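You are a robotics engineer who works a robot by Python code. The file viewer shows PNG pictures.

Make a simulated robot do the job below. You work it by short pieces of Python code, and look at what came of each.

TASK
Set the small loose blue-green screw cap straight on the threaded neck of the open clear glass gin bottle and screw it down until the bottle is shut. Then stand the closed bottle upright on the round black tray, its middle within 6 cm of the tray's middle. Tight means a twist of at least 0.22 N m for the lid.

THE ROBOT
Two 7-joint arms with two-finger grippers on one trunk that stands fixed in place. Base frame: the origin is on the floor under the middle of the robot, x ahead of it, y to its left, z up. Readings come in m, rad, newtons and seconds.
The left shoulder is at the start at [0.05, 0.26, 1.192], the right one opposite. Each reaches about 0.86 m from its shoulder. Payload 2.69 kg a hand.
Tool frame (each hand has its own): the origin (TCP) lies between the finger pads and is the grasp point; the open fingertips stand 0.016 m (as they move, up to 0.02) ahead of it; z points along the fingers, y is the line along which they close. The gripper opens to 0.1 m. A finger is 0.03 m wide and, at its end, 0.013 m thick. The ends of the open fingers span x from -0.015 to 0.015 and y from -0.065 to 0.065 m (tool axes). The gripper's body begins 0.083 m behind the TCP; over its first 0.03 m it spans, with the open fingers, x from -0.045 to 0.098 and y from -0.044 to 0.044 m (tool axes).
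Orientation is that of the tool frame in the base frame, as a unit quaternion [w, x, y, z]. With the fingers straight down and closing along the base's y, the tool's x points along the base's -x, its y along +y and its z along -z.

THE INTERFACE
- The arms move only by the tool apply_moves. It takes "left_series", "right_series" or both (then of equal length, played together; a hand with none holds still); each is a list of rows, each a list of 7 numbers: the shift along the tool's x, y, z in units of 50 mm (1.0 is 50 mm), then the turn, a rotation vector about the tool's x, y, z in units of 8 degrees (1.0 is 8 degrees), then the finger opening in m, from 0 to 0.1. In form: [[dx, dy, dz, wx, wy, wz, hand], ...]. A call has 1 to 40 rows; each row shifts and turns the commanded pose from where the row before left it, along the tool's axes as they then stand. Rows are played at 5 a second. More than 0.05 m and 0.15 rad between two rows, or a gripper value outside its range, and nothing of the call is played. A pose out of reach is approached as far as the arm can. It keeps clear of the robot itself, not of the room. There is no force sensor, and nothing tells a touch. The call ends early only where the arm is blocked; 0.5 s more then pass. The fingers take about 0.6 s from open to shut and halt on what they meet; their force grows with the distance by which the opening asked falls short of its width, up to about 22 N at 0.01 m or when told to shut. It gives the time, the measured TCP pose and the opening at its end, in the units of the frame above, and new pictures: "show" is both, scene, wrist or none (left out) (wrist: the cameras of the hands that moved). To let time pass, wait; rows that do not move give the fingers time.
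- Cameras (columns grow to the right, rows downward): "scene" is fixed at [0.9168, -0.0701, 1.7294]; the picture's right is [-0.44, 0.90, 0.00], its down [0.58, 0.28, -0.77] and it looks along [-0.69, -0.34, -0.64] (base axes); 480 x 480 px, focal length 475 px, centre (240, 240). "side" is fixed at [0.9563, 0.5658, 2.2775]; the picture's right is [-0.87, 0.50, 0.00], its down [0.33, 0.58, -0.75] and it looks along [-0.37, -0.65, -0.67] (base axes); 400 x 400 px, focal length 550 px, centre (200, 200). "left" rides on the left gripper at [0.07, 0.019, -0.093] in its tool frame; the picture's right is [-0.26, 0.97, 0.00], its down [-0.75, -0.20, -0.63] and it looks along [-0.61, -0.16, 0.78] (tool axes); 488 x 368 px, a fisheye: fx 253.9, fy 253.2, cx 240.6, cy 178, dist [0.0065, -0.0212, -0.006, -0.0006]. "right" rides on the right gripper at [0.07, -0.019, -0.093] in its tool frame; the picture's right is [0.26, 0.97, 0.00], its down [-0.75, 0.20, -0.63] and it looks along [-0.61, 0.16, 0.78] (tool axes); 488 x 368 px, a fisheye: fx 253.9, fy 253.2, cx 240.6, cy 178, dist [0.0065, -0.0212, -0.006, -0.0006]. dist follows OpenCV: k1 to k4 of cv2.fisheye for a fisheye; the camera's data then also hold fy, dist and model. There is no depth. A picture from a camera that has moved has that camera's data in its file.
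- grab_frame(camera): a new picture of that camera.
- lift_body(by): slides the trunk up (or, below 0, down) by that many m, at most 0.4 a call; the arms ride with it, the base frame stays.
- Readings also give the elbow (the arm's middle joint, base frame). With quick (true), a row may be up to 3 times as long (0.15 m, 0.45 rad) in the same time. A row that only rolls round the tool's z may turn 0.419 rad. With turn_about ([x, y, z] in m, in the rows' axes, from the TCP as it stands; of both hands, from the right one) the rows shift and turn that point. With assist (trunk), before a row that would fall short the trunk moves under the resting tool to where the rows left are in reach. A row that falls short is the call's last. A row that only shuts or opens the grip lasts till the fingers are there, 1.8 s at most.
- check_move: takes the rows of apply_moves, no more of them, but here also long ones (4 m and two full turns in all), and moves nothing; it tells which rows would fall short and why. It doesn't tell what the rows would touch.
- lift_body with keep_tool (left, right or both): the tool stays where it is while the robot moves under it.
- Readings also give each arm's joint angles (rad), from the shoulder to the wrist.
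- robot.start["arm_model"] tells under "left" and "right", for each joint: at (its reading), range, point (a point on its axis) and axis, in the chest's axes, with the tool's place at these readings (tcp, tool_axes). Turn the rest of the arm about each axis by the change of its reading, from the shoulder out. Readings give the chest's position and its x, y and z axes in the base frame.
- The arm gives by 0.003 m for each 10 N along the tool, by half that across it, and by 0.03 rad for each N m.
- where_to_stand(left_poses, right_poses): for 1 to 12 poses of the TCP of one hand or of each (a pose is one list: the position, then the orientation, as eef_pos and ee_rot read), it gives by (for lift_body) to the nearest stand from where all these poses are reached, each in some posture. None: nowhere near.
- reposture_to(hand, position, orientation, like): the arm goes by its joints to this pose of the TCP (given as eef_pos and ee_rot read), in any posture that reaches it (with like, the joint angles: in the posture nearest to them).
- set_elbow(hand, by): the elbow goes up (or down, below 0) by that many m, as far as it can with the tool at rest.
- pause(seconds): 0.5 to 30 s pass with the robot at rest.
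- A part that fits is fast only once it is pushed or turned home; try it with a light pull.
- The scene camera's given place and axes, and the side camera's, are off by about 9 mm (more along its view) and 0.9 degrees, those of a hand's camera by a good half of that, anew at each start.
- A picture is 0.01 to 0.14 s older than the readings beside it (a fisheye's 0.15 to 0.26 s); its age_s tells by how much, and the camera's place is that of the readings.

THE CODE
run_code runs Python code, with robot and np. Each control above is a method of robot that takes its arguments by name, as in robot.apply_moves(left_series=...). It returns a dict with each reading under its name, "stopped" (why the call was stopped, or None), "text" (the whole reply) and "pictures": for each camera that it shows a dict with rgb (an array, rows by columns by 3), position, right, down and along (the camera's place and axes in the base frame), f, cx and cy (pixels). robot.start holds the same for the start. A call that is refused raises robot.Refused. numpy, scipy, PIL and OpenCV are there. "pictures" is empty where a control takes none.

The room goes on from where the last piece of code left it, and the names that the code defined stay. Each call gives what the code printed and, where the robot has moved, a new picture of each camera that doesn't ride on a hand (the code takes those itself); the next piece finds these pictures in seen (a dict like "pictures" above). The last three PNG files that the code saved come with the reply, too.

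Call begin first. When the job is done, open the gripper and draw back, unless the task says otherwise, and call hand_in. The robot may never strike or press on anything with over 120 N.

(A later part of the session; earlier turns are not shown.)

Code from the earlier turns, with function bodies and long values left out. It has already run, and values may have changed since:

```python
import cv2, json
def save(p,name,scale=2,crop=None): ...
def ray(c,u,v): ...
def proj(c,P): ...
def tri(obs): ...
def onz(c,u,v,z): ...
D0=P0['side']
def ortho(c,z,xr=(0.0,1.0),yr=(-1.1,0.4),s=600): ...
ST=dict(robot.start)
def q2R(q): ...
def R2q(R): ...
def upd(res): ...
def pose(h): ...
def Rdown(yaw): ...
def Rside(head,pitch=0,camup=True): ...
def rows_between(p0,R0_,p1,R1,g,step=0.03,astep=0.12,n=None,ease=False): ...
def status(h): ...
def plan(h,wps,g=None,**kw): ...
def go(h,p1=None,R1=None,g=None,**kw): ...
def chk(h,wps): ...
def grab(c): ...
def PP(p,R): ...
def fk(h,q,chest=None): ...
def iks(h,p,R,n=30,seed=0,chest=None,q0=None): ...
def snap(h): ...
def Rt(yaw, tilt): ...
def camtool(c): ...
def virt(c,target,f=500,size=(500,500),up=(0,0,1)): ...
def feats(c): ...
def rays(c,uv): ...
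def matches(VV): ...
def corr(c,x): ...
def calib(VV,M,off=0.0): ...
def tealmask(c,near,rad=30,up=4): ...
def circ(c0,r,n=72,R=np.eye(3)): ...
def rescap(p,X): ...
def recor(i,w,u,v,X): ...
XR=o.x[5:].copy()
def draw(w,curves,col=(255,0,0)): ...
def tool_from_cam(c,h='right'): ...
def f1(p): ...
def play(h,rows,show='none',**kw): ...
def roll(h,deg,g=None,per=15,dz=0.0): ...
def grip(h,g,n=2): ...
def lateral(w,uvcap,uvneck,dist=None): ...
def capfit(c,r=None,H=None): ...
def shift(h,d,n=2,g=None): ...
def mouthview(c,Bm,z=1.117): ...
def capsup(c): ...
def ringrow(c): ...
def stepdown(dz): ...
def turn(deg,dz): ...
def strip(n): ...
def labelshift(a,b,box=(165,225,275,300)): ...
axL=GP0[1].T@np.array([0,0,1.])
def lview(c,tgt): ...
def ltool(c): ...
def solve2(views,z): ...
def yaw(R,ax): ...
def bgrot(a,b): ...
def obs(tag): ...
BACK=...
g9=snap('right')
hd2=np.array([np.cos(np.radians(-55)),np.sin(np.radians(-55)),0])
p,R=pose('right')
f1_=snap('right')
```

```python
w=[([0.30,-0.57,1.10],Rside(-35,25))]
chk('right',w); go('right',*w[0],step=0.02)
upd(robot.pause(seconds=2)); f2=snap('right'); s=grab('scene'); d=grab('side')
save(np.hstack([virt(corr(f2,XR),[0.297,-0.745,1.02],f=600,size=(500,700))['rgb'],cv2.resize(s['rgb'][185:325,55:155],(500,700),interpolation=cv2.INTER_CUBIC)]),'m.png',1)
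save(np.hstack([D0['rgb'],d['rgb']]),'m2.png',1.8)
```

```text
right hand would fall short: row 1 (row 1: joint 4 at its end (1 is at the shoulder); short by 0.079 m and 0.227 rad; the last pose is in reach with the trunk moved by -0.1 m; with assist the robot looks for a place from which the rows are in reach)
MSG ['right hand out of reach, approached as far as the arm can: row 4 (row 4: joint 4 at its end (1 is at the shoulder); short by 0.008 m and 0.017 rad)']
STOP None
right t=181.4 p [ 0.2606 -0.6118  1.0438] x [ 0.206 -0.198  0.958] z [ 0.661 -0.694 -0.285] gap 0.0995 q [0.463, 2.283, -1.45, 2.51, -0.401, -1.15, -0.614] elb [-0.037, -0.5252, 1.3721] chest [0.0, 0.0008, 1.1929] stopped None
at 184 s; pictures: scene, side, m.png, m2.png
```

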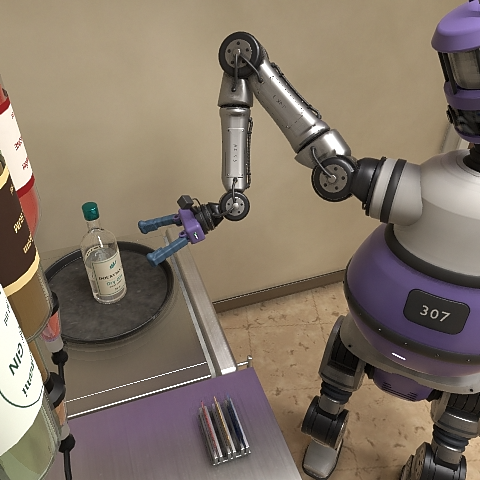

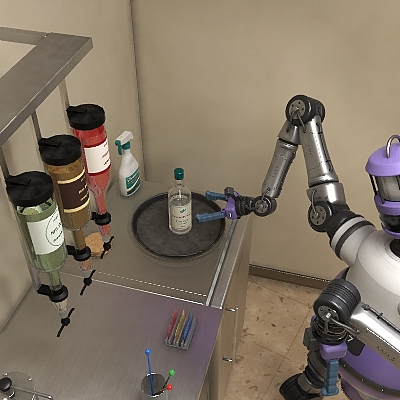

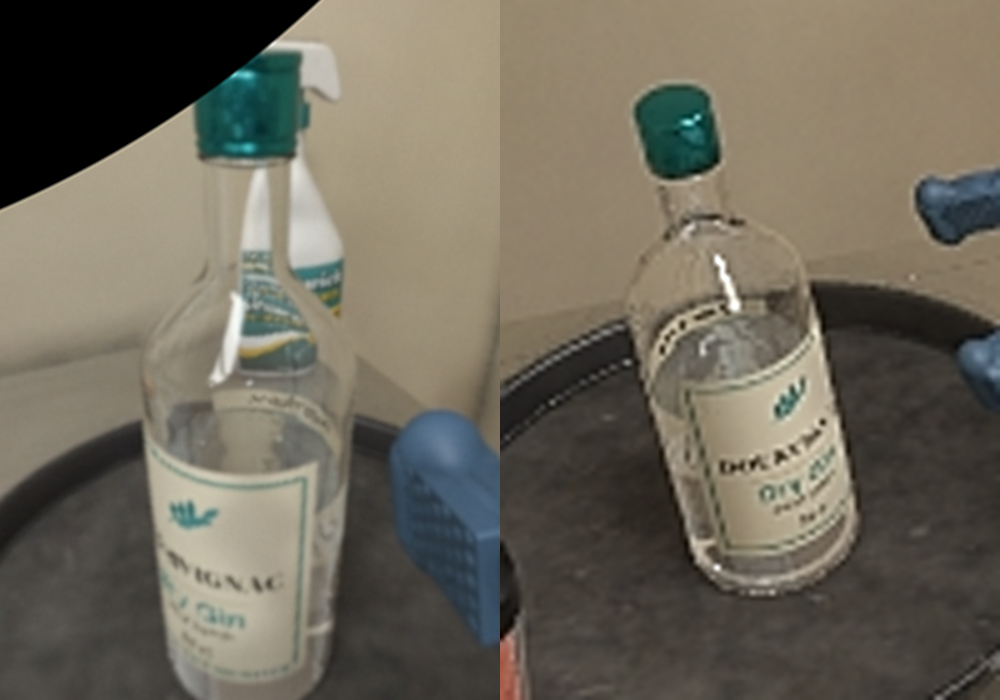

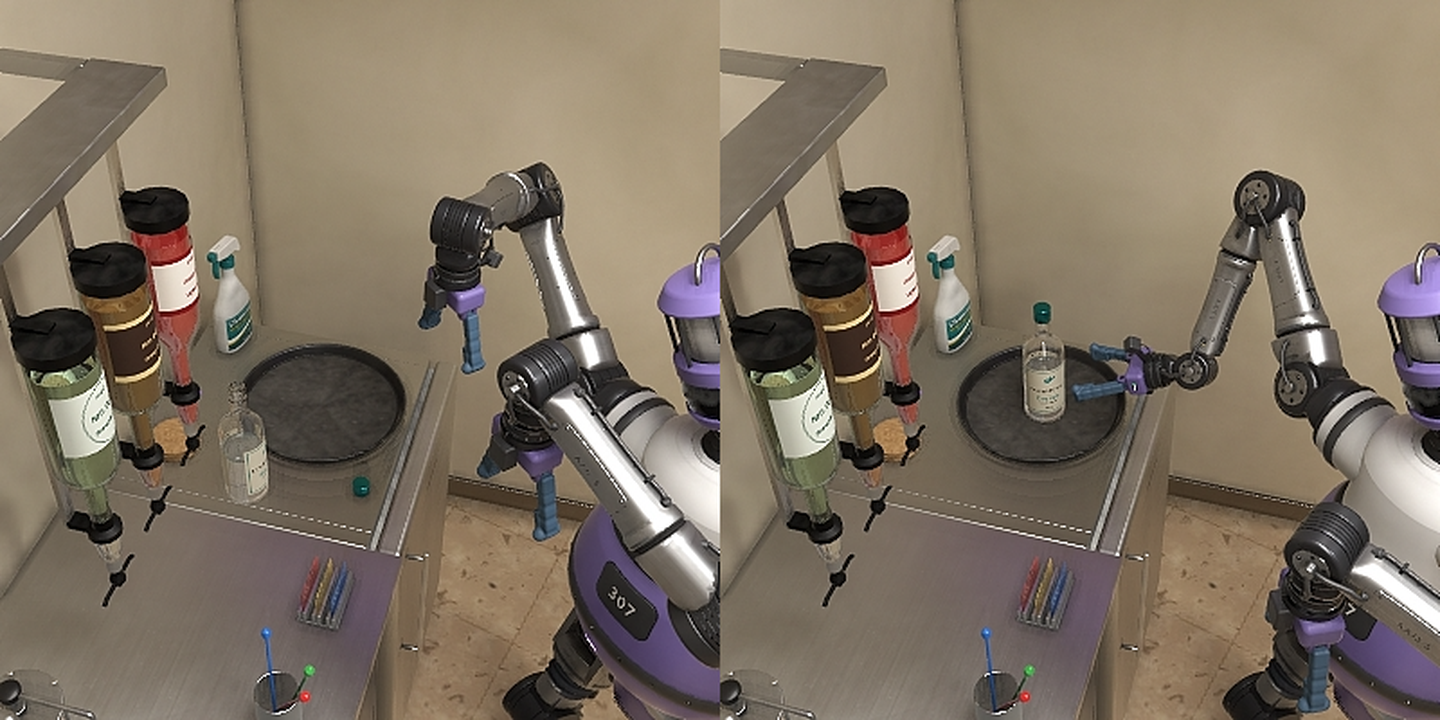

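```python
w=[([0.34,-0.56,1.03],Rside(-28,12)),([0.43,-0.47,1.06],Rside(-8,10))]
r_=chk('right',w)
if 'every row' in r_['text']:
    play('right',plan('right',w,step=0.02,astep=0.08))
status('right');status('left')
```

```text
every row is in reach
right t=186.7 p [ 0.429  -0.4709  1.064 ] x [ 0.175 -0.021  0.984] z [ 0.974 -0.14  -0.176] gap 0.0995 q [0.461, 1.96, -1.073, 2.403, -0.599, -0.822, -0.848] elb [0.0116, -0.5712, 1.2932] chest [-0.0001, 0.0011, 1.1929] stopped None
left t=186.7 p [0.4169 0.1399 1.2599] x [-0.94   0.341 -0.001] z [ 0.003  0.004 -1.   ] gap 0.0999 q [2.229, 0.546, -1.597, 1.642, 2.164, -1.834, 0.82] elb [0.2851, 0.4123, 1.3719] chest [-0.0001, 0.0011, 1.1929] stopped None
at 187 s; pictures: scene, side
```

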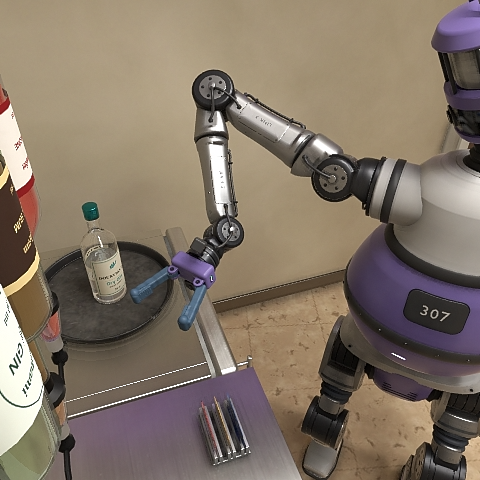

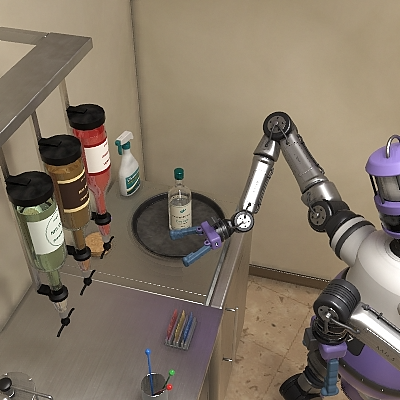

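Request:
hand_in()

```text
Handed in.
```

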